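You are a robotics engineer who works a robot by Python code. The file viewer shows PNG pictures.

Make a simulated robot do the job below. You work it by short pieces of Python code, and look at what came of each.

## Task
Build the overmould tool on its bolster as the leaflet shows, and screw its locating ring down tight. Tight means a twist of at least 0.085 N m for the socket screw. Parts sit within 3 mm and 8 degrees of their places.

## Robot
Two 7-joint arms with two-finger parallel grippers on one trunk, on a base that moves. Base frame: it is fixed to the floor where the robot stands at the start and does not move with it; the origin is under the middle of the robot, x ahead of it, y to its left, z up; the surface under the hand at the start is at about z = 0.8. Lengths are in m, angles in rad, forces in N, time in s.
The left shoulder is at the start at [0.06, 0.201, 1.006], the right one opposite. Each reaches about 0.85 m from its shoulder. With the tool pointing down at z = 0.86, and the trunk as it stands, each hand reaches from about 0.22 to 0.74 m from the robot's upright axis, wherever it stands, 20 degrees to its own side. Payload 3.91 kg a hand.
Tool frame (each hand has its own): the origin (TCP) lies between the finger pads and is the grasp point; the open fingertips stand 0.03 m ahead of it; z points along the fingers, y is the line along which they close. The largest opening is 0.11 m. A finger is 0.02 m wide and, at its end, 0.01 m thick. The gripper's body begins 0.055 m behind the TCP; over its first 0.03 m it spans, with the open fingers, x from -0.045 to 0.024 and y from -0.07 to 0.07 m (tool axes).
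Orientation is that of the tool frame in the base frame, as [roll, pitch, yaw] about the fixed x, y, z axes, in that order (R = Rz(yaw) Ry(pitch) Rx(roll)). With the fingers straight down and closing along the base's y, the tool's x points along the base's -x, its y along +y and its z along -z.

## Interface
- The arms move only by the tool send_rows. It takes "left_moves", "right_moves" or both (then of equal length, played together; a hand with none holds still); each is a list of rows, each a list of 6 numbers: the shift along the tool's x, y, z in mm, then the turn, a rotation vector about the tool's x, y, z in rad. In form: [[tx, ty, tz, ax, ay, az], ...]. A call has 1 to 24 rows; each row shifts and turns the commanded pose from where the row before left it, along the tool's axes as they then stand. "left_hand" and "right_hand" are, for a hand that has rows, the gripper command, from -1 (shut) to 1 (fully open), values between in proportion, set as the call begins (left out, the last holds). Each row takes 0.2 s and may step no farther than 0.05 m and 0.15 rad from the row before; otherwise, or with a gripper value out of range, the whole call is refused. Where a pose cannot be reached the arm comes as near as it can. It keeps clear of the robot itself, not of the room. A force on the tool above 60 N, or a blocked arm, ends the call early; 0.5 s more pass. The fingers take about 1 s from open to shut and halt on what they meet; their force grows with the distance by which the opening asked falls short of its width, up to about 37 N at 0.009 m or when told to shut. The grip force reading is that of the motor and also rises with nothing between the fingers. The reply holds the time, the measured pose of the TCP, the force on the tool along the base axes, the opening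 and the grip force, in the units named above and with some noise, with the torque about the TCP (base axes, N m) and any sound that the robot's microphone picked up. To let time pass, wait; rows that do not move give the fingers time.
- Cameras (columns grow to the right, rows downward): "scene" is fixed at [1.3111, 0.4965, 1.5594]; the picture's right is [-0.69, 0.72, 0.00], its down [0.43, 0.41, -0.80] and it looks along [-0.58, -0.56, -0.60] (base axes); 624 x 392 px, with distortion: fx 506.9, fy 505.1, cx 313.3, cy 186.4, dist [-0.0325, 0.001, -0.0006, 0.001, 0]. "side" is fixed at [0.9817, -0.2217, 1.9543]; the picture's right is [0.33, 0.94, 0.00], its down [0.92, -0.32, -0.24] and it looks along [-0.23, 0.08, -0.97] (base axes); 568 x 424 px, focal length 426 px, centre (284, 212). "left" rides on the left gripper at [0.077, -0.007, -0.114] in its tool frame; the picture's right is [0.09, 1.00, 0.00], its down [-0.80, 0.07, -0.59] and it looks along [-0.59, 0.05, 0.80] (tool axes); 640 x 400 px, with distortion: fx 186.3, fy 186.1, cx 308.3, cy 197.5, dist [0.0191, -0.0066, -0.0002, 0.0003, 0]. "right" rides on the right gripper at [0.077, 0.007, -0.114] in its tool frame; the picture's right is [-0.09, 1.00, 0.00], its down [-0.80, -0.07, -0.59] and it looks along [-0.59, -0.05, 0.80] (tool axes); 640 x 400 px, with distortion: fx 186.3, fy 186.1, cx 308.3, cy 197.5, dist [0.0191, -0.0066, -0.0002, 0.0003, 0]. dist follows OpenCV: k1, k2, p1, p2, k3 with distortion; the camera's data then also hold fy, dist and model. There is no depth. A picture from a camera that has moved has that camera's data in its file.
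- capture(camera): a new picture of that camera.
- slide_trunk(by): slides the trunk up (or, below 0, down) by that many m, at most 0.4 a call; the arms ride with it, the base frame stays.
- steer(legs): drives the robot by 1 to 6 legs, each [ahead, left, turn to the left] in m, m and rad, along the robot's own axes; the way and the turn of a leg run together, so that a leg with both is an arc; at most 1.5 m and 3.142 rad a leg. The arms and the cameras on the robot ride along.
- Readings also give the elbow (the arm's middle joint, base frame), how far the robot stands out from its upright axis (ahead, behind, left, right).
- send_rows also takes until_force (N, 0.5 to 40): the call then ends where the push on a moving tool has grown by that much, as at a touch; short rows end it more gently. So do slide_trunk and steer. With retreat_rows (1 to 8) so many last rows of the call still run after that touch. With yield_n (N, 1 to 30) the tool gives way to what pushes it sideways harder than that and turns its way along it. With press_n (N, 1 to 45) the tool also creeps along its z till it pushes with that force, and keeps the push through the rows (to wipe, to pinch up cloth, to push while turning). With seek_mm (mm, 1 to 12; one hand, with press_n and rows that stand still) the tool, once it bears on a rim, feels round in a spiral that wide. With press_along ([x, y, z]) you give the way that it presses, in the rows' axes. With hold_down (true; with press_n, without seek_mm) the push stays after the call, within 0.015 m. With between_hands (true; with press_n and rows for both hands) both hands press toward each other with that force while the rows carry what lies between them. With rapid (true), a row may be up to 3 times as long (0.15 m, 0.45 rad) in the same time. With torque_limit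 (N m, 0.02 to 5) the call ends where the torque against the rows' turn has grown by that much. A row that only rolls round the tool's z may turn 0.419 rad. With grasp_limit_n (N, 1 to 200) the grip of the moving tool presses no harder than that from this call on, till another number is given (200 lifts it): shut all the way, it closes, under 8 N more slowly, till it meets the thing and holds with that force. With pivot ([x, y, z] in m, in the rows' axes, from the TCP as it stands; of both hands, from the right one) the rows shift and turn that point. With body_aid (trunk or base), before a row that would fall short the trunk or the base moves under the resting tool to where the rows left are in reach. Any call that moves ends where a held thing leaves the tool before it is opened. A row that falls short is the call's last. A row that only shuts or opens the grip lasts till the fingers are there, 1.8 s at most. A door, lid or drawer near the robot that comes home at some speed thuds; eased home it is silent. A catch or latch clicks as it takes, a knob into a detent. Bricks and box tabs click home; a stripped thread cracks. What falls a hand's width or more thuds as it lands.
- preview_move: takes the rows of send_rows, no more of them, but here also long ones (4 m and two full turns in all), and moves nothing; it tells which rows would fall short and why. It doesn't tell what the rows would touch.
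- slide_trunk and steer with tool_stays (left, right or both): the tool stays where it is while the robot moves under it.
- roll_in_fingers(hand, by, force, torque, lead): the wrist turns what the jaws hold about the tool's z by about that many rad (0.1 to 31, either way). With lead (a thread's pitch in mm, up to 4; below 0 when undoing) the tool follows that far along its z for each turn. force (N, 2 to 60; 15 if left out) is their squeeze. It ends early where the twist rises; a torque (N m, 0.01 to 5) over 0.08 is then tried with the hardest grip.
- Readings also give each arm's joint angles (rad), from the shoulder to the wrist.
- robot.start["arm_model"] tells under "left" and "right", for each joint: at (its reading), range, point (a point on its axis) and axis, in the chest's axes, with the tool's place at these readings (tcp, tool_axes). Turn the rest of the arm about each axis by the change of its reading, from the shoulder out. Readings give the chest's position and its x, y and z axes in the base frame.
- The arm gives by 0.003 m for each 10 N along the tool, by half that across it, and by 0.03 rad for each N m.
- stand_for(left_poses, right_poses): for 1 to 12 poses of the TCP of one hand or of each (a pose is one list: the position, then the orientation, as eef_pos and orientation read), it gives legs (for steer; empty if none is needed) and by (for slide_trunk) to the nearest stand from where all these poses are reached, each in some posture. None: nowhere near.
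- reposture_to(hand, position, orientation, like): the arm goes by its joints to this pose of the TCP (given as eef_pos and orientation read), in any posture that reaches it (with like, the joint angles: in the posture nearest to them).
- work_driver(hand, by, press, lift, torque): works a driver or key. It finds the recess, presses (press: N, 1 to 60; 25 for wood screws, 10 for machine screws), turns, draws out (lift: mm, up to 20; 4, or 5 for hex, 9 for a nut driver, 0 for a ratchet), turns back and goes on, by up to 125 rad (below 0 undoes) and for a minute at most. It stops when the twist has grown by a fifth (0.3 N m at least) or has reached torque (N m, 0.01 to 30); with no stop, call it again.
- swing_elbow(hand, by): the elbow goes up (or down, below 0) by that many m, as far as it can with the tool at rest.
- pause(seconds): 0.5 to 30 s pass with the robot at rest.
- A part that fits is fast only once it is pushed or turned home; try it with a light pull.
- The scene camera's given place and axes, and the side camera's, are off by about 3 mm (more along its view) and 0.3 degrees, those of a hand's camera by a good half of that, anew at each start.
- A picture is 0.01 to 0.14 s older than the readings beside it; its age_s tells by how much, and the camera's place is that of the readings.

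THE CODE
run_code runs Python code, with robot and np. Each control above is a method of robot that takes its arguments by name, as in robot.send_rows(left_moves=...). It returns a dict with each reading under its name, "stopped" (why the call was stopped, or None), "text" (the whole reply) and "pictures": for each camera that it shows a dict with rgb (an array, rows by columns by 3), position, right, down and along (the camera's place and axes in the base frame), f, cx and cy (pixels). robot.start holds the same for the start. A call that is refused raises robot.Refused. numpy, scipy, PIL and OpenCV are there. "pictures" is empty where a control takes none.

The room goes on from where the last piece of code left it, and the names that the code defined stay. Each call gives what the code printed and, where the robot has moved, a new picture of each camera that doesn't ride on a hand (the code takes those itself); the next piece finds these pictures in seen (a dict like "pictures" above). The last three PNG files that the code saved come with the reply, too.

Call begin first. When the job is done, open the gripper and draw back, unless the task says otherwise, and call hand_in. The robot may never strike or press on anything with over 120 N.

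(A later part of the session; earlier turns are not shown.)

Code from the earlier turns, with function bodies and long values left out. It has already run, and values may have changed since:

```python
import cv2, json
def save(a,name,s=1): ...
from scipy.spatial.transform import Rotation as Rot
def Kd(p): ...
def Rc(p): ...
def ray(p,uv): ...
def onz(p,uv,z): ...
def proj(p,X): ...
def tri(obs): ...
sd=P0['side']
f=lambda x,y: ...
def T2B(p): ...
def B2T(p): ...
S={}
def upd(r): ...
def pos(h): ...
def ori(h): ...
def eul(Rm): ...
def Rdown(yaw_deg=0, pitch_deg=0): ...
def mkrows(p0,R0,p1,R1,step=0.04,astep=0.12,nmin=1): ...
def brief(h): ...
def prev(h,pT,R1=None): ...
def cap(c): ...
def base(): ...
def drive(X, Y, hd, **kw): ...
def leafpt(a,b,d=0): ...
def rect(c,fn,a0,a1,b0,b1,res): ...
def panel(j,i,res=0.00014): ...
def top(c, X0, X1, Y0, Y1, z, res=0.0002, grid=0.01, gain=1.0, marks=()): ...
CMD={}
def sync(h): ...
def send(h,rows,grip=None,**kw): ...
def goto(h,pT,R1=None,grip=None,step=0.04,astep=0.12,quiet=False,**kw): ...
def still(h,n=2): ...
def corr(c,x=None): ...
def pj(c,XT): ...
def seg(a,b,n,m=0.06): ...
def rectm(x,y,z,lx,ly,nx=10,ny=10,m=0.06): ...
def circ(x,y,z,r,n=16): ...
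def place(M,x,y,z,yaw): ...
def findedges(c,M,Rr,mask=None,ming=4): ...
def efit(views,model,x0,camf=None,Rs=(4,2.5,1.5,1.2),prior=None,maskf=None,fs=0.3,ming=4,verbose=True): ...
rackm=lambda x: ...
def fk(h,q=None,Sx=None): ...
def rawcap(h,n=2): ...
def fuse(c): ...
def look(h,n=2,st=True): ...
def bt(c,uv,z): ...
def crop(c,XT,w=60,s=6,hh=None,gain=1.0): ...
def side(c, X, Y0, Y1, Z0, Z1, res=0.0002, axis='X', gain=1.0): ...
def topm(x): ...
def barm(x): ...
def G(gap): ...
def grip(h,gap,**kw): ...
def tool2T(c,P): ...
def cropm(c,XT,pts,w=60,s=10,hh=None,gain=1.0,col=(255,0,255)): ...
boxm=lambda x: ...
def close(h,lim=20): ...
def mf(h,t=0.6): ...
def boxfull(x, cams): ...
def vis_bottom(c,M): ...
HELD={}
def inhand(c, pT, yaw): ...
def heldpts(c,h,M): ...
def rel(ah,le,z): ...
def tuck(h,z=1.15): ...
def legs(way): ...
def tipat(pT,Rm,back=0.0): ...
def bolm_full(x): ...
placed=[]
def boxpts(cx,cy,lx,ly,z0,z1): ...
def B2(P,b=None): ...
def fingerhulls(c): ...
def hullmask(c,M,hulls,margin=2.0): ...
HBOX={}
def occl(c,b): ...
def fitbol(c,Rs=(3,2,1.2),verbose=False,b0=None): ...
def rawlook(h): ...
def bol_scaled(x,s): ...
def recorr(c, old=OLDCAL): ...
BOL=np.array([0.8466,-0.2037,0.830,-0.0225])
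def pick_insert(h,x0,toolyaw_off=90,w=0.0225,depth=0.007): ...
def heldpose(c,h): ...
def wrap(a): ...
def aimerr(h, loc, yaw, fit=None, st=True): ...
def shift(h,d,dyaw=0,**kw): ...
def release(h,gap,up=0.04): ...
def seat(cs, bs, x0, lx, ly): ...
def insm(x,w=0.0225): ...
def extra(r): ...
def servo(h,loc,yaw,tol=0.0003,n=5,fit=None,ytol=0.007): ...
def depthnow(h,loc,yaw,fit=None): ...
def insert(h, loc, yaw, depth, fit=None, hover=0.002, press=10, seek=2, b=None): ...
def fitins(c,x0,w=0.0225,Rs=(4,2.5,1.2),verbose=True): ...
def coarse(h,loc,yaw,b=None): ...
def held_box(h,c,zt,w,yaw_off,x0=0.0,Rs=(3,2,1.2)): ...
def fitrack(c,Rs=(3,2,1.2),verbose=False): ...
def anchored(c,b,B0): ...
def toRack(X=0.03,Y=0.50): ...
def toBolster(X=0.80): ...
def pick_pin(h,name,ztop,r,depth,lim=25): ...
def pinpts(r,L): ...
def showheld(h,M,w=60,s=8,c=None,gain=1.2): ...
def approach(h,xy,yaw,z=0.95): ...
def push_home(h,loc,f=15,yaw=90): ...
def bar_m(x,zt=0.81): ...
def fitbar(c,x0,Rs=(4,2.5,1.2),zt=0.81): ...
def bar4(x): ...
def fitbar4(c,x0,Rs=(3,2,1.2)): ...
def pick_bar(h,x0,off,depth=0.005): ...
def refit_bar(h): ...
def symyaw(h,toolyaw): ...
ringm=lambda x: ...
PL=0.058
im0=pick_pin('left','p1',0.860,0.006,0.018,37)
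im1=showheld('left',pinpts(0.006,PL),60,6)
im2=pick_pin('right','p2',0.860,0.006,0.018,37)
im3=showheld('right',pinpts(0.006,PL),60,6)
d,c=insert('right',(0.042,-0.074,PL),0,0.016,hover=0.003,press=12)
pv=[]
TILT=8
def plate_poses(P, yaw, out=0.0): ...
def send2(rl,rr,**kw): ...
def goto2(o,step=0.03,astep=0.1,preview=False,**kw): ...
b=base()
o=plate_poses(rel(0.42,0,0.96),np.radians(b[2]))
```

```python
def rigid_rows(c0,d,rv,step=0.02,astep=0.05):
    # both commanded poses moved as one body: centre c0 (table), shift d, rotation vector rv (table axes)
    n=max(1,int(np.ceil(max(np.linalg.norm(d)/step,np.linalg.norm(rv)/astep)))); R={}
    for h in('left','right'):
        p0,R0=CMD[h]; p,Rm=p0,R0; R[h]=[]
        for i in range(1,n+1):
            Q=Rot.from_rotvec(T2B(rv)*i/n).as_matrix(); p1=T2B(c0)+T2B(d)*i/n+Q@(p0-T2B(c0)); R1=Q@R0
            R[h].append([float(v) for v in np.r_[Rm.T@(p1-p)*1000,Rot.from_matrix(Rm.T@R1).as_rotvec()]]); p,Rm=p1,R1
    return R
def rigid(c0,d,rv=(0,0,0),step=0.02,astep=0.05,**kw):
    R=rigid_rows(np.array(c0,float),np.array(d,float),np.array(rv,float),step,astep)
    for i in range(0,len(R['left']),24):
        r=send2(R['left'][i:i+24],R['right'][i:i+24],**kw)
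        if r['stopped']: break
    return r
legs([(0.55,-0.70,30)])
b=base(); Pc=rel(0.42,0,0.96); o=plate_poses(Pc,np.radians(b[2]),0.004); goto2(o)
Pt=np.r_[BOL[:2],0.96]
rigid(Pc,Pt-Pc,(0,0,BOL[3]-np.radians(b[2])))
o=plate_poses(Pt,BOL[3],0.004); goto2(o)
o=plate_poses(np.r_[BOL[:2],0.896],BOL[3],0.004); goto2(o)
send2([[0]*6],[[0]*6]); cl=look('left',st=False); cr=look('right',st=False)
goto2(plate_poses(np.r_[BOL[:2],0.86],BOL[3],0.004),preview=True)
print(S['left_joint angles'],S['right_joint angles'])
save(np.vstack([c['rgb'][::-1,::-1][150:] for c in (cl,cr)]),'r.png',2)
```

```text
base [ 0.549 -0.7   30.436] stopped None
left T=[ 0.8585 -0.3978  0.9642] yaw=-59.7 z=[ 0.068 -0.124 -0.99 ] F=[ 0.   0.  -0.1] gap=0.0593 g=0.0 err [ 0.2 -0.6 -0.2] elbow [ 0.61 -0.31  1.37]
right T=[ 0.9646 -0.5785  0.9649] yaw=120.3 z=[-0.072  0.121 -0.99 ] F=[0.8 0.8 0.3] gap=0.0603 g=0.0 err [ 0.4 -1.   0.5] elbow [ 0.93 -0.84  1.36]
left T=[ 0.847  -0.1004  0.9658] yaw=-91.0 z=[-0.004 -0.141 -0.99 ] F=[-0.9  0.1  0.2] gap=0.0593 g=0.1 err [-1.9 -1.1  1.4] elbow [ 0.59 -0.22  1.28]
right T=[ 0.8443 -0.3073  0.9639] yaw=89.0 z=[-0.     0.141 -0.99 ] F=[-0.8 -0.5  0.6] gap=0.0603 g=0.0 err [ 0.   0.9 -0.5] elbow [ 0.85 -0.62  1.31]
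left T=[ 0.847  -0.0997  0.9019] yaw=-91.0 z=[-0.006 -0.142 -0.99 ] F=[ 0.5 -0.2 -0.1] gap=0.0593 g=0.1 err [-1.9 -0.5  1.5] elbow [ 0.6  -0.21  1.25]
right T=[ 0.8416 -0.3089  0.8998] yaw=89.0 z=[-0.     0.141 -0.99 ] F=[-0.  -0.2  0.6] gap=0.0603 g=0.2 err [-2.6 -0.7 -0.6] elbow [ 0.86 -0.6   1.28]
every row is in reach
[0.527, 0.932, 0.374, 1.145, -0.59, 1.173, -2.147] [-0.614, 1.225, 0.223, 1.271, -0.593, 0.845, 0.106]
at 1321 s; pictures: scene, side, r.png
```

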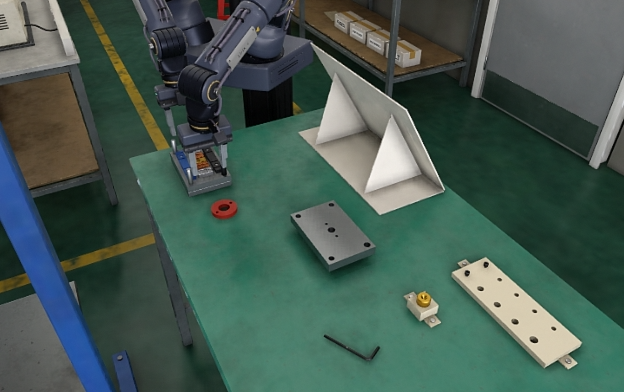

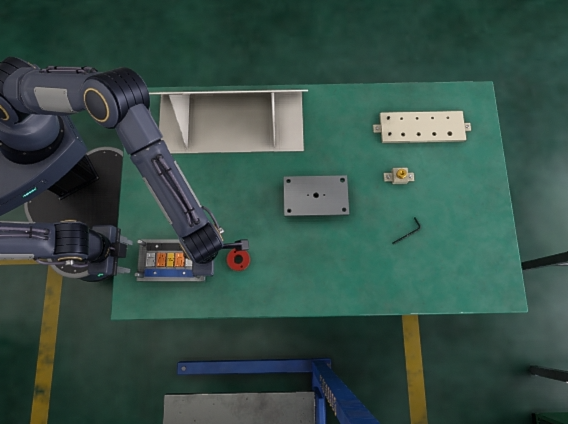

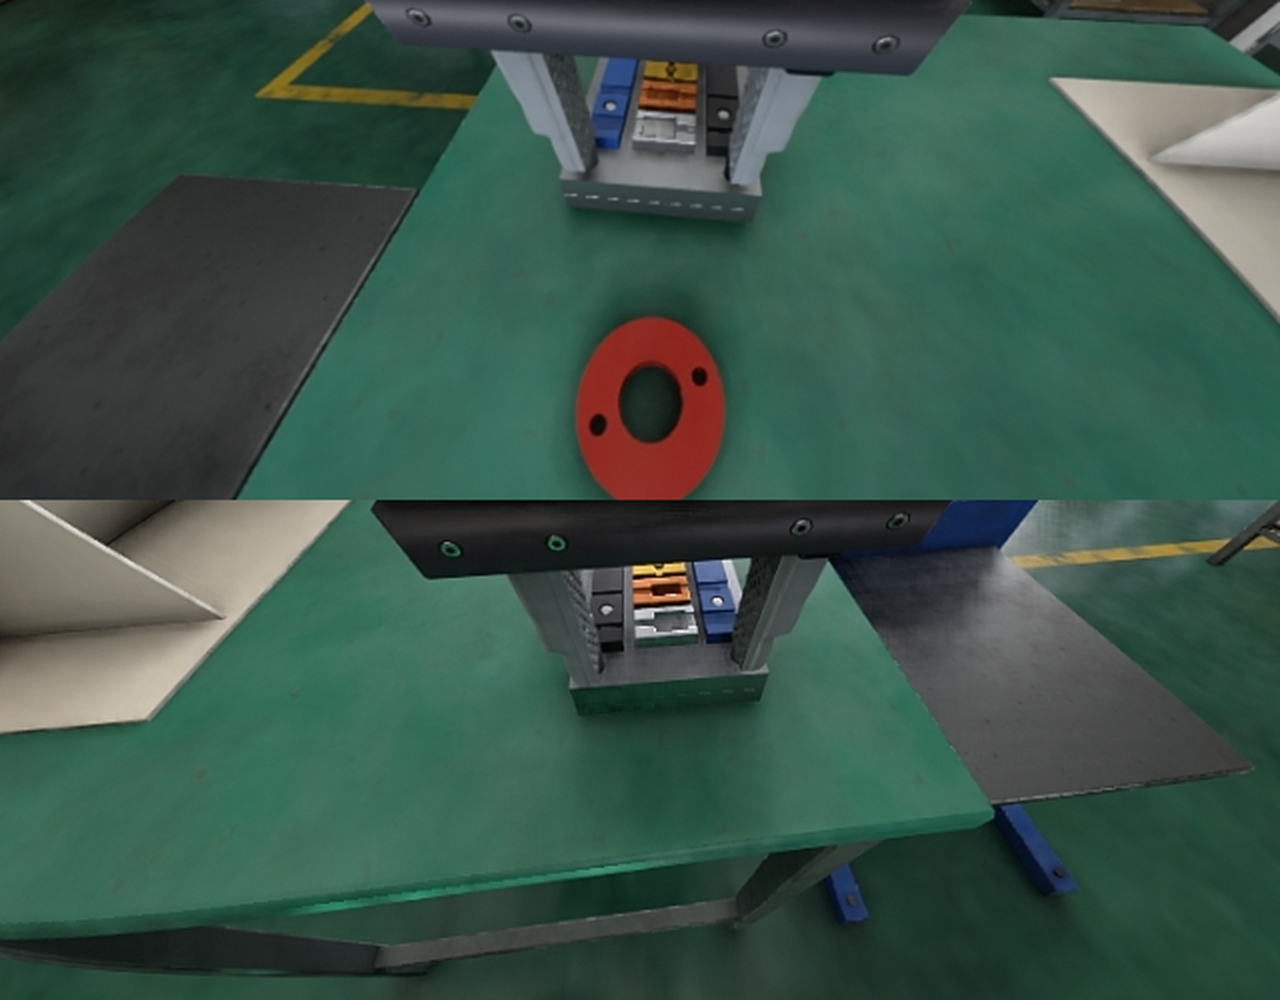

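```python
o=plate_poses(np.r_[BOL[:2],0.99],BOL[3],0.004); goto2(o)
b=base(); Pt=np.r_[BOL[:2],0.99]; Pc=rel(0.40,0,1.02)
rigid(Pt,Pc-Pt,(0,0,np.radians(b[2])-BOL[3]),step=0.03,astep=0.08)
legs([(0.50,-0.80,30)]); legs([(0.50,-0.80,0),(-0.20,-0.80,0)])
print(S['stands out'])
legs([(-0.20,0.43,0)]); legs([(-0.05,0.43,-20)]); legs([(0.17,0.42,-20)])
grip('left',0.018); grip('right',0.018)
print(brief('left'),B2T(S['left_elbow'])); print(brief('right'),B2T(S['right_elbow']))
PLATE=np.array([0.679,0.1852,0.838,0.0])
goto2(plate_poses(np.r_[PLATE[:2],0.95],0,0.01),preview=True)
goto2(plate_poses(np.r_[PLATE[:2],0.838],0,0.01),preview=True)
```

```text
left T=[ 0.8477 -0.1008  0.995 ] yaw=-91.0 z=[-0.004 -0.142 -0.99 ] F=[ 0.2  0.7 -1.1] gap=0.0593 g=0.0 err [-1.2 -1.6  0.6] elbow [ 0.59 -0.23  1.29]
right T=[ 0.8424 -0.3074  0.9944] yaw=89.0 z=[-0.     0.141 -0.99 ] F=[-0.2 -0.5 -0.4] gap=0.0603 g=0.0 err [-1.9  0.8  0. ] elbow [ 0.85 -0.63  1.32]
base [ 0.505 -0.8   30.264] stopped None
base [-0.199 -0.812  0.699] stopped None
[0.456, 0.287, 0.385, 0.389]
base [-0.207  0.445  0.699] stopped None
base [ -0.051   0.428 -20.214] stopped None
base [  0.161   0.421 -19.984] stopped None
left T=[0.5743 0.3835 1.0258] yaw=-109.8 z=[-0.052 -0.133 -0.99 ] F=[-0.8  0.4  0.1] gap=0.0175 g=0.1 [0.4568 0.6452 1.3948]
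right T=[0.5046 0.1914 1.0245] yaw=70.1 z=[ 0.045  0.133 -0.99 ] F=[0.5 0.6 0.4] gap=0.0175 g=0.1 [0.2476 0.0555 1.389 ]
every row is in reach
every row is in reach
at 1346 s; pictures: scene, side
```

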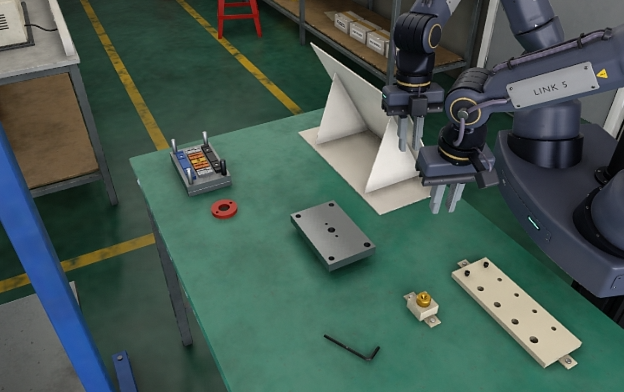

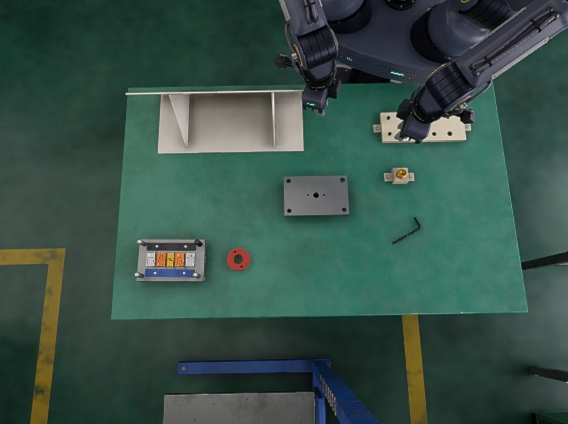

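```python
a=sd['rgb'].astype(float); b_=seen['side']['rgb'].astype(float)
sh=cv2.phaseCorrelate(cv2.cvtColor(a[85:160,120:260].astype(np.float32),cv2.COLOR_RGB2GRAY),cv2.cvtColor(b_[85:160,120:260].astype(np.float32),cv2.COLOR_RGB2GRAY)); print('leaflet shift px',sh)
LP=np.array([leafpt(a_,b2) for a_ in np.linspace(0,0.42,43) for b2 in np.linspace(0,0.302,31)]+[(x_,y_,0.8+t*(0.54-x_)/0.1*0.19) for x_ in np.linspace(0.44,0.54,11) for y_ in(0.09,-0.19) for t in np.linspace(0,1,8)])
from scipy.spatial import cKDTree
LT=cKDTree(LP)
HP=np.vstack([boxpts(0,0,0.02,0.06,0,0.03),boxpts(-0.0105,0,0.069,0.14,-0.055,-0.085),boxpts(0,0,0.09,0.14,-0.085,-0.12),boxpts(0.085,0,0.04,0.05,-0.09,-0.14),boxpts(0,0,0.1,0.1,-0.12,-0.25),boxpts(0,0,0.02,0.06,-0.05,-0.02),boxpts(-0.0105,0,0.069,0.0,-0.055,-0.085)])
def leafclear(h,p=None,Rm=None,elbow=None):
    p=pos(h) if p is None else p; Rm=ori(h) if Rm is None else Rm
    d=LT.query(B2T(HP@Rm.T+p))[0].min()
    if elbow is None: return d
    w=B2T(p-0.205*Rm[:,2]); e=B2T(elbow); s=rel(0.06,0.2 if h=='left' else -0.2,S['chest position'][2])
    t=np.linspace(0,1,12)[:,None]
    return d,LT.query(np.vstack([w+(e-w)*t,e+(s-e)*t]))[0].min()-0.06
def clr(): print('leaflet clearance hand/arm',{h:np.round(leafclear(h,elbow=S[h+'_elbow']),3) for h in('left','right')})
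clr()
sync('left'); sync('right')
Pc=(B2T(pos('left'))+B2T(pos('right')))/2
rigid(Pc,(0.02,0.06,0.03)); clr()
goto2(plate_poses((0.679,0.34,1.03),0,0.01)); clr()
goto2(plate_poses((0.679,0.26,0.98),0,0.01)); clr()
goto2(plate_poses((0.679,0.1852,0.93),0,0.01)); clr()
```

```text
leaflet shift px ((-0.08234171151326564, 0.5326988139637336), 0.8046186694392452)
leaflet clearance hand/arm {'left': array([0.201, 0.246]), 'right': array([0.007, 0.089])}
leaflet clearance hand/arm {'left': array([0.269, 0.318]), 'right': array([0.052, 0.132])}
left T=[0.6796 0.4519 1.0342] yaw=-90.0 z=[ 0.002 -0.144 -0.99 ] F=[-0.4  0.6 -0.2] gap=0.0175 g=0.1 err [ 0.6  1.4 -0.2] elbow [0.47 0.66 1.38]
right T=[0.6791 0.2263 1.0349] yaw=90.0 z=[ 0.     0.143 -0.99 ] F=[0.2 0.1 0.3] gap=0.0175 g=0.0 err [ 0.1 -3.2  0.5] elbow [0.4  0.09 1.31]
leaflet clearance hand/arm {'left': array([0.28 , 0.343]), 'right': array([0.116, 0.138])}
left T=[0.6791 0.3726 0.9829] yaw=-89.9 z=[ 0.004 -0.144 -0.99 ] F=[0.4 0.1 0.4] gap=0.0175 g=0.1 err [ 0.1  2.  -1.5] elbow [0.52 0.61 1.36]
right T=[0.6799 0.1493 0.9855] yaw=89.8 z=[ 0.005  0.138 -0.99 ] F=[ 0.8  0.5 -0.5] gap=0.0175 g=0.0 err [ 0.9 -0.1  1.1] elbow [0.39 0.05 1.29]
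leaflet clearance hand/arm {'left': array([0.212, 0.261]), 'right': array([0.111, 0.102])}
left T=[0.6794 0.2971 0.9339] yaw=-90.0 z=[ 0.004 -0.144 -0.99 ] F=[ 0.7 -0.7  0.7] gap=0.0175 g=0.0 err [ 0.4  1.3 -0.5] elbow [0.55 0.55 1.32]
right T=[0.6803 0.0731 0.9332] yaw=90.0 z=[ 0.003  0.138 -0.99 ] F=[0.  0.3 0.1] gap=0.0175 g=0.1 err [ 1.3 -1.6 -1.2] elbow [0.39 0.02 1.25]
leaflet clearance hand/arm {'left': array([0.158, 0.193]), 'right': array([0.113, 0.061])}
at 1352 s; pictures: scene, side
```

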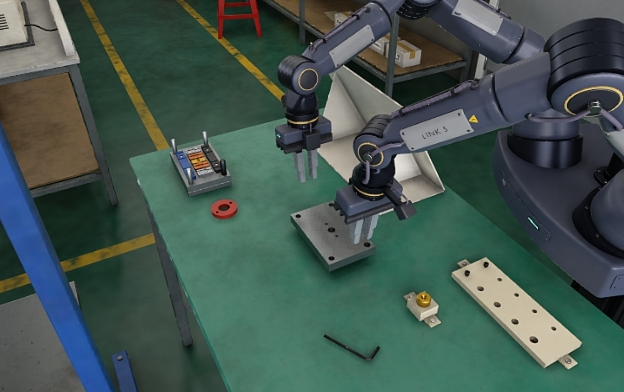

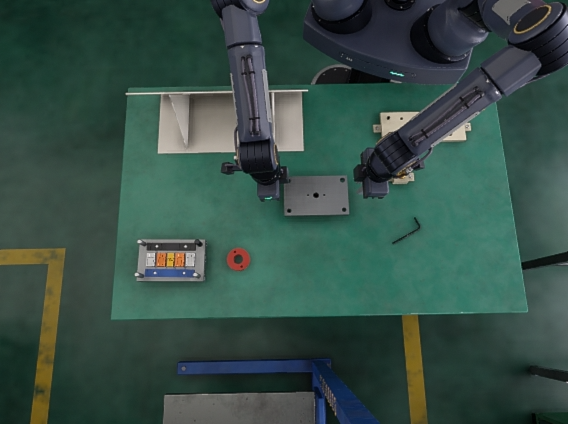

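```python
print(cv2.phaseCorrelate(cv2.cvtColor(a[84:160,120:230].astype(np.float32),cv2.COLOR_RGB2GRAY),cv2.cvtColor(seen['side']['rgb'][84:160,120:230].astype(np.float32),cv2.COLOR_RGB2GRAY)))
print(S['trunk travel left (down, up)'])
r=upd(robot.slide_trunk(by=0.03,tool_stays='both')); print(r['stopped'],S['chest position']); clr()
r=upd(robot.swing_elbow(hand='right',by=0.1)); print(r['stopped'],extra(r),B2T(S['right_elbow']),S['right_joint angles']); clr()
sync('left'); sync('right')
goto2(plate_poses((0.679,0.1852,0.88),0,0.01)); clr()
```

```text
((-0.04962942414558569, -0.0807486823005803), 0.7527567418416341)
[-0.552, 0.038]
None [0.2891, 0.3477, 1.1358]
leaflet clearance hand/arm {'left': array([0.157, 0.193]), 'right': array([0.113, 0.067])}
None [] [0.415  0.077  1.3031] [-0.08, 1.051, -0.073, 1.121, -0.178, 1.03, -1.777]
leaflet clearance hand/arm {'left': array([0.158, 0.193]), 'right': array([0.113, 0.086])}
left T=[0.6793 0.2934 0.8833] yaw=-90.0 z=[-0.001 -0.135 -0.991] F=[ 0.   0.  -1.1] gap=0.0175 g=0.0 err [ 0.3 -2.4 -1.1] elbow [0.57 0.52 1.31]
right T=[0.6784 0.0737 0.8852] yaw=89.9 z=[-0.     0.139 -0.99 ] F=[0.1 0.3 0.4] gap=0.0175 g=0.1 err [-0.6 -0.9  0.8] elbow [0.43 0.07 1.28]
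leaflet clearance hand/arm {'left': array([0.169, 0.183]), 'right': array([0.122, 0.056])}
at 1355 s; pictures: scene, side
```

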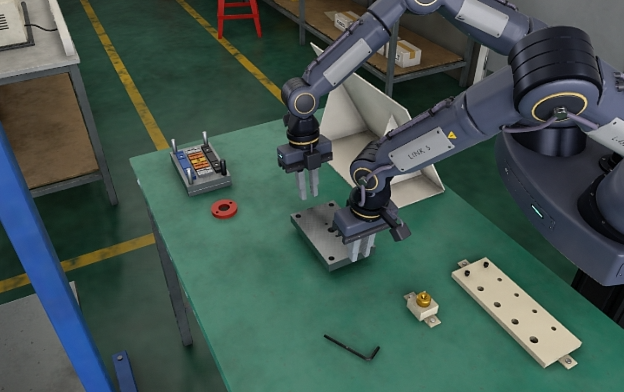

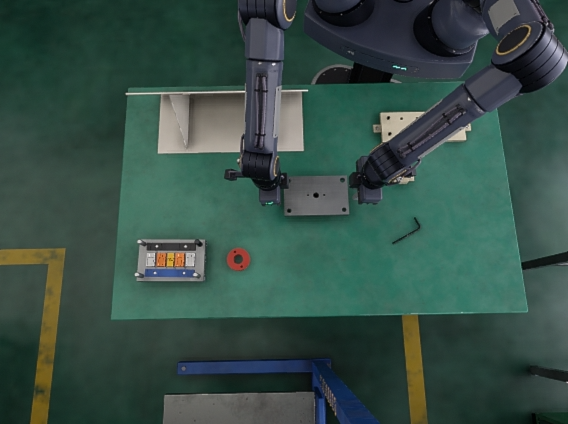

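```python
r=upd(robot.steer(legs=[[0,0,0.24]],tool_stays='both')); print(r['stopped'],base()); sync('left'); sync('right'); clr()
TD=np.array([0.110,0.174,0.042,0.074,0.0061,0.0071,0.008,0.022,0.0028])
PM=topm(np.r_[0,0,0,0,TD])
def plate_m(x):
    Rm=Rot.from_euler('z',x[3]).as_matrix()
    if len(x)>4: Rm=Rot.from_rotvec([x[4],x[5],0]).as_matrix()@Rm
    return np.c_[PM[:,:3]@Rm.T+x[:3],PM[:,3:]@Rm.T]
def fitplate(c,x0,Rs=(4,2.5,1.2),hull=(),verbose=False,tp=0.03):
    x0=np.array(x0,float)
    x=efit([c],plate_m,x0,maskf=lambda cc,M:hullmask(cc,M,fingerhulls(cc)+list(hull),1.5),Rs=Rs,prior=[0.01,0.01,0.005,0.1,tp,tp][:len(x0)],verbose=verbose)
    assert np.linalg.norm(x[:3]-x0[:3])<0.012; return x
def look2():
    return look('left',2,st=False),look('right',2,st=False)
goto2(plate_poses((0.679,0.1852,0.88),0,0.006)); send2([[0]*6],[[0]*6])
cl,cr=look2(); xl=fitplate(cl,PLATE,verbose=True); xr_=fitplate(cr,PLATE,verbose=True); print(xl,xr_)
PLATE=np.r_[(xl+xr_)[:2]/2,0.838,(xl+xr_)[3]/2]
r=goto2(plate_poses(PLATE[:3],PLATE[3],0.006),step=0.008,until_force=5); clr()
send2([[0]*6],[[0]*6]); cl,cr=look2()
for c in(cl,cr): print(fitplate(c,PLATE,verbose=True),B2T(c['tp']))
save(np.hstack([cropm(c,B2T(c['tp'])-[0,0,0.015],plate_m(PLATE),170,4.5,110) for c in(cl,cr)]),'r.png')
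```

```text
None [ 0.1584  0.4222 -6.0042]
leaflet clearance hand/arm {'left': array([0.172, 0.186]), 'right': array([0.124, 0.076])}
left T=[0.6762 0.2913 0.8848] yaw=-90.1 z=[-0.001 -0.136 -0.991] F=[0.1 0.3 0.3] gap=0.0175 g=0.0 err [-2.8 -0.4  0.4] elbow [0.54 0.54 1.27]
right T=[0.6786 0.0795 0.8841] yaw=90.1 z=[-0.004  0.14  -0.99 ] F=[-0.1  0.1 -0.2] gap=0.0175 g=0.0 err [-0.4  0.8 -0.3] elbow [0.46 0.08 1.31]
n 41 med|r| 0.09 px inl 1.00
n 45 med|r| 0.06 px inl 1.00
[ 0.6788  0.1845  0.8374 -0.0006] [0.6789 0.1847 0.838  0.0013]
left T=[0.6784 0.2906 0.8438] yaw=-90.0 z=[-0.003 -0.136 -0.991] F=[-0.2  1.2  0.5] gap=0.0175 g=0.1 err [-0.4 -0.5  1.4] elbow [0.55 0.52 1.25]
right T=[0.6781 0.0791 0.8425] yaw=90.1 z=[-0.004  0.14  -0.99 ] F=[-0.8  0.8 -0.9] gap=0.0175 g=0.0 err [-0.8  1.   0.1] elbow [0.47 0.07 1.28]
leaflet clearance hand/arm {'left': array([0.176, 0.183]), 'right': array([0.109, 0.053])}
n 21 med|r| 0.08 px inl 1.00
[ 0.6787  0.1843  0.8381 -0.0005] [0.6782 0.2911 0.8439]
n 23 med|r| 0.06 px inl 1.00
[ 0.6789  0.185   0.8383 -0.0014] [0.6784 0.0799 0.8422]
at 1362 s; pictures: scene, side, r.png
```

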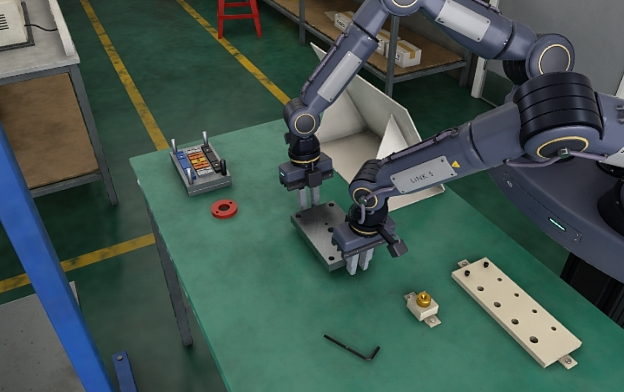

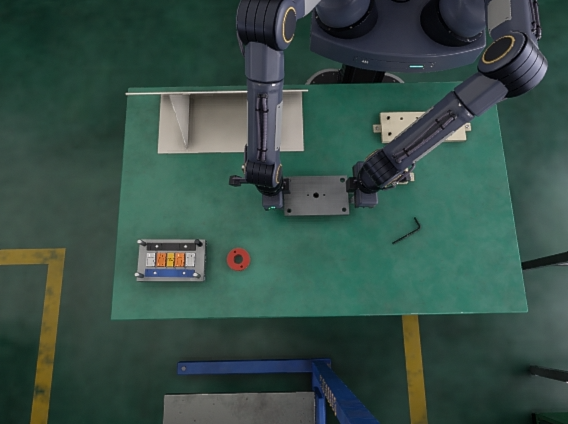

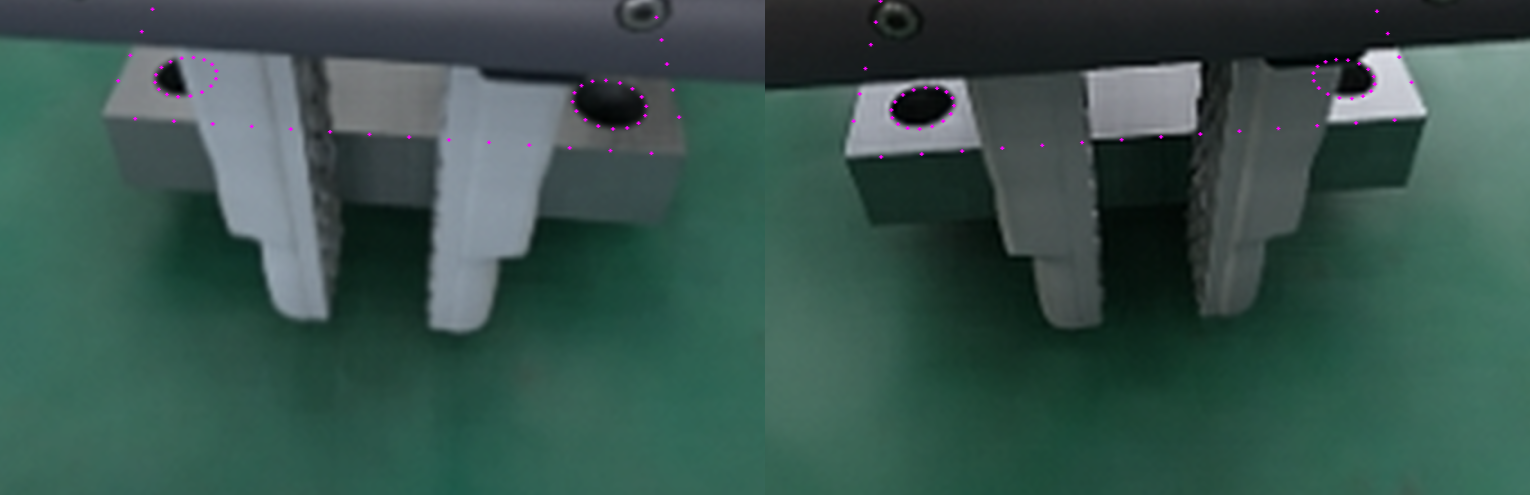

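```python
def mf2(t=1.0):
    upd(robot.pause(seconds=t)); return B2T(S['left_mean force']),B2T(S['right_mean force'])
def st2(): 
    for h in('left','right'): print(brief(h),'tq',B2T(S[h+'_ft_torque']).round(2))
F0=mf2(); print(F0)
goto2(plate_poses(PLATE[:3],PLATE[3],0.0005),step=0.002,until_force=4)
r=send2([[0]*6]*10,[[0]*6]*10,press_n=25,between_hands=True); print(extra(r)); st2()
print(mf2())
cl,cr=look2()
for c in(cl,cr): print(fitplate(c,PLATE,verbose=True),B2T(c['tp']))
```

```text
(array([ 0.2431, -0.068 ,  0.1   ]), array([-0.1124, -0.2681, -0.2   ]))
left T=[0.6777 0.2864 0.8441] yaw=-90.1 z=[-0.001 -0.134 -0.991] F=[-0.  -0.5 -0.1] gap=0.0175 g=0.2 err [-1.1  0.7  1.7] elbow [0.55 0.52 1.25]
right T=[0.6791 0.0844 0.8416] yaw=90.1 z=[-0.004  0.14  -0.99 ] F=[ 0.7 -1.4 -0.1] gap=0.0174 g=0.1 err [ 0.2  0.8 -0.8] elbow [0.47 0.07 1.28]
[]
left T=[0.6789 0.284  0.8428] yaw=-90.1 z=[-0.006 -0.107 -0.994] F=[-3.9 23.9  5.2] gap=0.0176 g=0.9 tq [ 0.53  0.05 -0.11]
right T=[0.678  0.0851 0.8408] yaw=89.8 z=[ 0.003  0.111 -0.994] F=[  0.2 -23.6  -2.6] gap=0.0176 g=0.4 tq [-0.61  0.01  0.09]
(array([-2.8743, 24.2013,  5.1   ]), array([ -0.2689, -24.1744,  -1.4   ]))
n 28 med|r| 0.06 px inl 1.00
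[ 0.6796  0.1848  0.838  -0.0003] [0.6795 0.2845 0.843 ]
n 30 med|r| 0.06 px inl 1.00
[ 0.6783  0.1849  0.8373 -0.0029] [0.6783 0.0853 0.8416]
at 1367 s; pictures: scene, side
```

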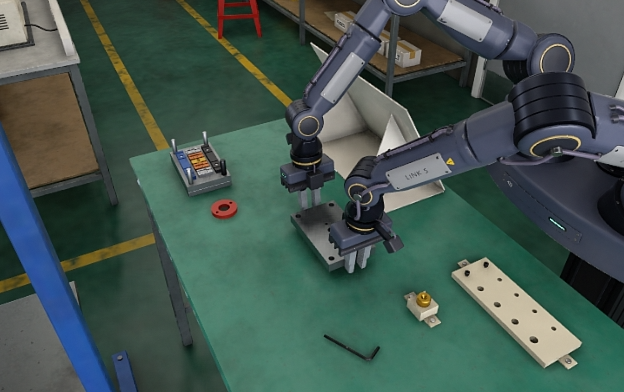

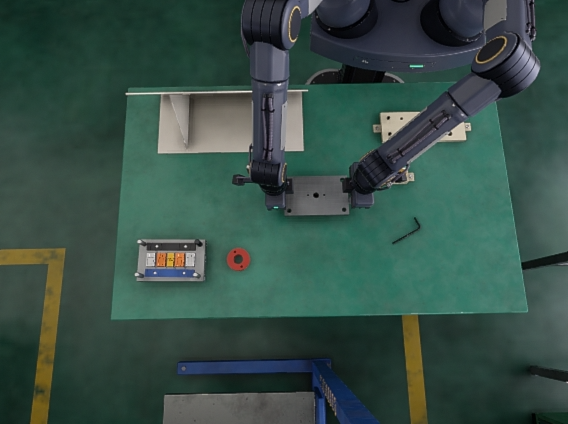

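```python
SQ=30
def plate_in_hands(x0,verbose=True):
    cl,cr=look2(); out={}
    for h,c,s in(('left',cl,1),('right',cr,-1)):
        x=fitplate(c,x0); e=x[:3]+Rot.from_euler('z',x[3]).apply([0,s*0.087,0])
        out[h]=(x,e,c['tR'].T@(T2B(e)-c['tp']))
        if verbose: print(h,'plate',x,'end in tool mm',(out[h][2]*1000).round(2))
    return out,cl,cr
o0,_,_=plate_in_hands(PLATE)
Pc=PLATE[:3].copy()
r=rigid(Pc,(0,0,0.008),step=0.001,press_n=SQ,between_hands=True); print(extra(r)); st2(); print(mf2())
o1,cl,cr=plate_in_hands(PLATE+[0,0,0.005,0])
save(np.hstack([crop(c,B2T(c['tp'])-[0,0,0.015],170,4.5,110) for c in(cl,cr)]),'r.png')
```

```text
left plate [ 0.6796  0.1848  0.838  -0.0003] end in tool mm [-12.15   0.1    6.4 ]
right plate [ 0.6783  0.1849  0.8373 -0.0029] end in tool mm [-12.1    0.26   5.61]
[]
left T=[0.6792 0.2841 0.8423] yaw=-90.2 z=[-0.005 -0.089 -0.996] F=[ -0.7  29.  -11.7] gap=0.0176 g=1.0 tq [ 0.92 -0.08 -0.2 ]
right T=[0.6777 0.0844 0.8476] yaw=89.6 z=[-0.001  0.102 -0.995] F=[  1.9 -29.9 -12.3] gap=0.0176 g=0.5 tq [-0.9  -0.04  0.01]
(array([ -0.2804,  29.633 , -12.19  ]), array([  1.7346, -30.1896, -11.88  ]))
left plate [ 0.6805  0.1825  0.8431 -0.0149] end in tool mm [-14.82   2.83   0.7 ]
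right plate [ 0.6779  0.1856  0.8423 -0.0057] end in tool mm [-12.57   0.23   5.99]
at 1370 s; pictures: scene, side, r.png
```

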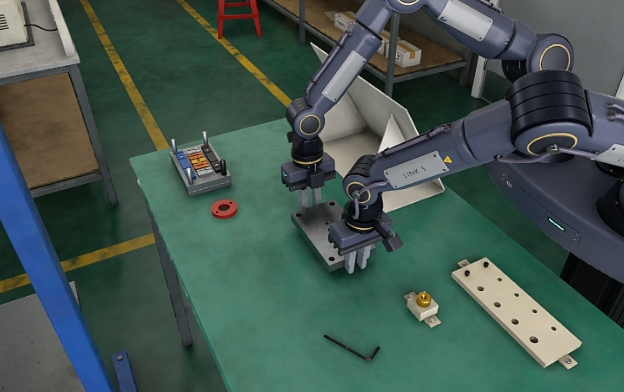

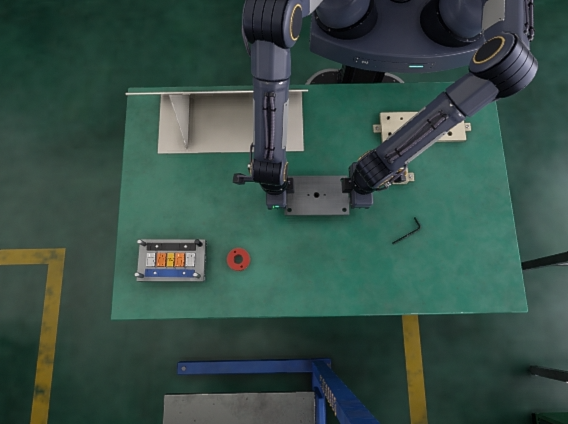

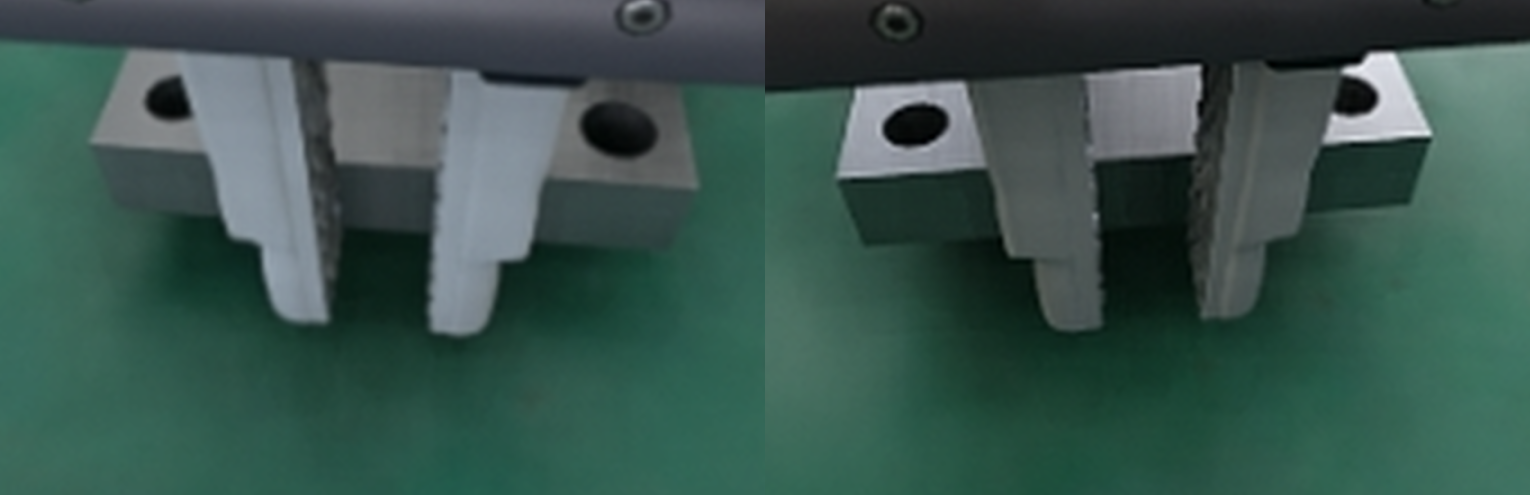

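```python
PMe=np.vstack([seg((-0.055,s*0.087,0),(0.055,s*0.087,0),40,0.02) for s in(1,-1)]+[seg((a*0.055,s*0.087,0),(a*0.055,s*0.05,0),10) for s in(1,-1) for a in(1,-1)]
   +[circ(a*0.042,s*0.074,0,0.0071 if (a,s)==(-1,1) else 0.0061,20) for s in(1,-1) for a in(1,-1)]+[seg((a*0.055,s*0.087,0),(a*0.055,s*0.087,-0.02),6,0.15) for s in(1,-1) for a in(1,-1)])
def pR(x): return Rot.from_rotvec([x[4],x[5],0]).as_matrix()@Rot.from_euler('z',x[3]).as_matrix()
def plate6(x): Rm=pR(x); return np.c_[PMe[:,:3]@Rm.T+x[:3],PMe[:,3:]@Rm.T]
def pmask(cc,M):
    s=1 if cc['h']=='left' else -1
    return hullmask(cc,M,fingerhulls(cc),1.0)&(PMe[:,1]*s>0)
ET={h:o0[h][2].copy() for h in o0}; ET0={h:v.copy() for h,v in ET.items()}; ROLL=[0.0]
def pstate(verbose=True):
    cl,cr=look2(); C={'left':cl,'right':cr}
    E={h:tool2T(C[h],ET[h])[0] for h in C}
    for it in range(2):
        d=E['left']-E['right']; yaw=np.arctan2(-d[0],d[1]); pit=np.arctan2(d[2],np.hypot(d[0],d[1]))
        def ang(roll): 
            v=Rot.from_euler('z',yaw).apply([pit,roll,0]); return np.r_[yaw,v[:2]]
        rolls=[]
        for h,s in(('left',1),('right',-1)):
            def model(y): a=ang(y[3]); return plate6(np.r_[y[:3]-pR(np.r_[0,0,0,a])@[0,s*0.087,0],a])
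            y=efit([C[h]],model,np.r_[E[h],ROLL[0]],maskf=pmask,Rs=(3,2,1.2) if it==0 else (1.2,),prior=[0.005,0.005,0.005,0.05],verbose=False); E[h]=y[:3]; rolls.append(y[3])
        ROLL[0]=np.mean(rolls)
    d=E['left']-E['right']; yaw=np.arctan2(-d[0],d[1]); pit=np.arctan2(d[2],np.hypot(d[0],d[1]))
    for h in C: ET[h]=C[h]['tR'].T@(T2B(E[h])-C[h]['tp'])
    x=np.r_[(E['left']+E['right'])/2,ang(ROLL[0])]
    if verbose: print('plate',x[:3].round(4),'yaw %.2f pitch %.2f roll %s deg, len %.1f'%(np.degrees(yaw),np.degrees(pit),np.degrees(rolls).round(2),np.linalg.norm(d)*1000),'slip',{h:((ET[h]-ET0[h])*1000).round(1) for h in C},'F',B2T(S['left_force']).round(0),B2T(S['right_force']).round(0))
    return x,E,C,pit
x,E,C,pit=pstate(); print(E)
save(np.hstack([cropm(c,B2T(c['tp'])-[0,0,0.015],plate6(x),170,4.5,110) for c in C.values()]),'r.png')
```

```text
plate [0.6782 0.1857 0.8397] yaw -0.64 pitch -1.86 roll [ 0.26 -0.24] deg, len 174.3 slip {'left': array([1.2, 0.2, 0.3]), 'right': array([-0.4,  0.2,  0.2])} F [ -1.  29. -12.] [  1. -30. -12.]
{'left': array([0.6792, 0.2728, 0.8369]), 'right': array([0.6772, 0.0986, 0.8425])}
at 1370 s; pictures: r.png
```

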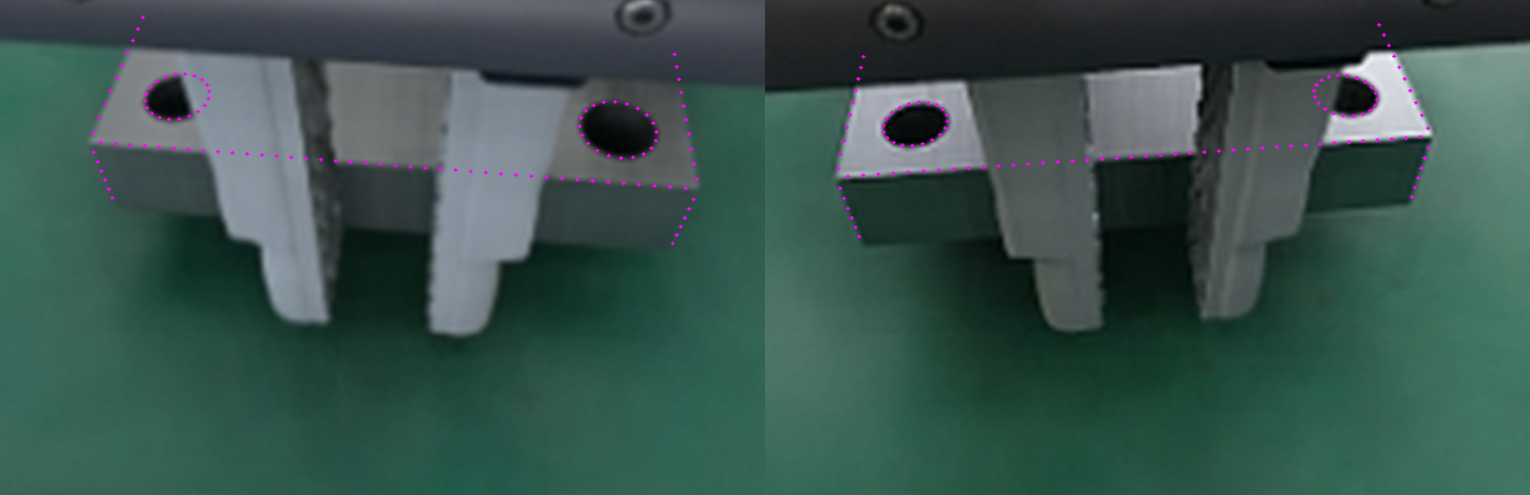

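```python
def adj(dl,dr,step=0.002,nmin=2,**kw):
    n=max(nmin,int(np.ceil(max(np.linalg.norm(dl),np.linalg.norm(dr))/step)))
    R={h:[[float(v) for v in np.r_[CMD[h][1].T@T2B(d)*1000/n,0,0,0]]]*n for h,d in(('left',dl),('right',dr))}
    kw.setdefault('press_n',SQ); kw.setdefault('between_hands',True)
    r=send2(R['left'],R['right'],**kw)
    if extra(r): print(extra(r))
    return r
adj((0,0,0.010),(0,0,0.003)); x,E,C,pit=pstate(); print(mf2())
upd(robot.pause(seconds=10)); x,E,C,pit=pstate()
```

```text
plate [0.6788 0.1865 0.8479] yaw -0.79 pitch 2.05 roll [ 1.18 -0.3 ] deg, len 173.5 slip {'left': array([ 0.3, -0.4,  0.3]), 'right': array([-0.7,  0.4,  0.3])} F [ 1. 32. -3.] [  1. -29. -11.]
(array([ 0.4219, 31.608 , -2.56  ]), array([  0.8335, -29.6841, -11.06  ]))
plate [0.6791 0.1857 0.8475] yaw -1.02 pitch 1.83 roll [ 0.56 -0.54] deg, len 172.0 slip {'left': array([-1.3,  0.3,  2.2]), 'right': array([-0.7,  0.4,  0.3])} F [-0. 30. -2.] [  1. -30. -11.]
at 1382 s; pictures: scene, side
```

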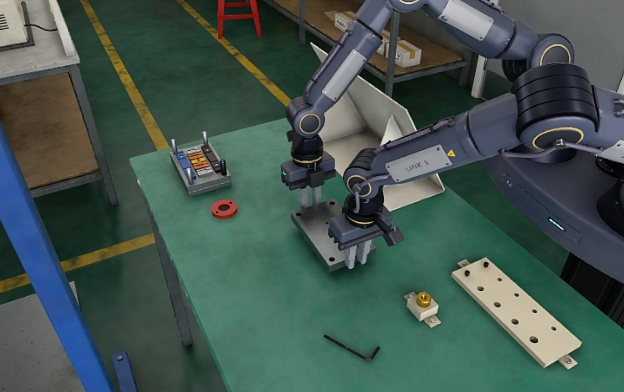

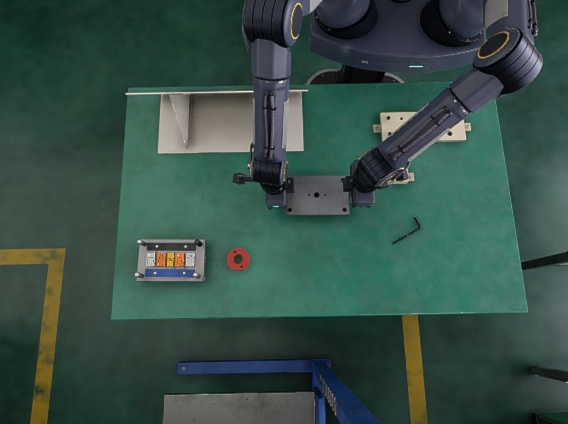

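```python
st2(); print(mf2(2)); st2()
ET['left']=ET0['left']+[0.0003,0,0.0003]
x,E,C,pit=pstate(); print(E)
print(B2T(fk('left')[0]),B2T(fk('right')[0]))
sc2=cap('scene')
save(np.hstack([cropm(c,B2T(c['tp'])-[0,0,0.015],plate6(x),130,5.8,110,gain=1.6) for c in C.values()]),'r.png')
save(sc2['rgb'][170:300,270:420],'s.png',7)
```

```text
left T=[0.68   0.2865 0.8583] yaw=-90.1 z=[-0.002 -0.089 -0.996] F=[-0.4 30.3 -2.3] gap=0.0174 g=0.0 tq [ 0.93 -0.04 -0.16]
right T=[0.6778 0.086  0.8495] yaw=89.7 z=[-0.001  0.102 -0.995] F=[  1.2 -30.1 -10.8] gap=0.0176 g=0.5 tq [-0.87 -0.04  0.03]
(array([ 0.4008, 31.2856, -2.51  ]), array([  0.9929, -29.9792, -11.06  ]))
left T=[0.68   0.2865 0.8583] yaw=-90.1 z=[-0.002 -0.089 -0.996] F=[ 1.  31.6 -1.9] gap=0.0174 g=0.2 tq [ 0.99 -0.03 -0.2 ]
right T=[0.6778 0.086  0.8495] yaw=89.7 z=[-0.001  0.102 -0.995] F=[  0.2 -29.9 -11.6] gap=0.0176 g=0.5 tq [-0.85 -0.01  0.02]
plate [0.6789 0.1864 0.8483] yaw -0.82 pitch 2.25 roll [ 1.04 -0.43] deg, len 173.7 slip {'left': array([ 0.1, -0.2,  0.7]), 'right': array([-0.6,  0.3,  0.2])} F [ 1. 32. -2.] [  0. -30. -12.]
{'left': array([0.6801, 0.2732, 0.8517]), 'right': array([0.6777, 0.0997, 0.8449])}
[0.6815 0.2863 0.8601] [0.6787 0.0866 0.852 ]
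at 1384 s; pictures: scene, side, r.png, s.png
```

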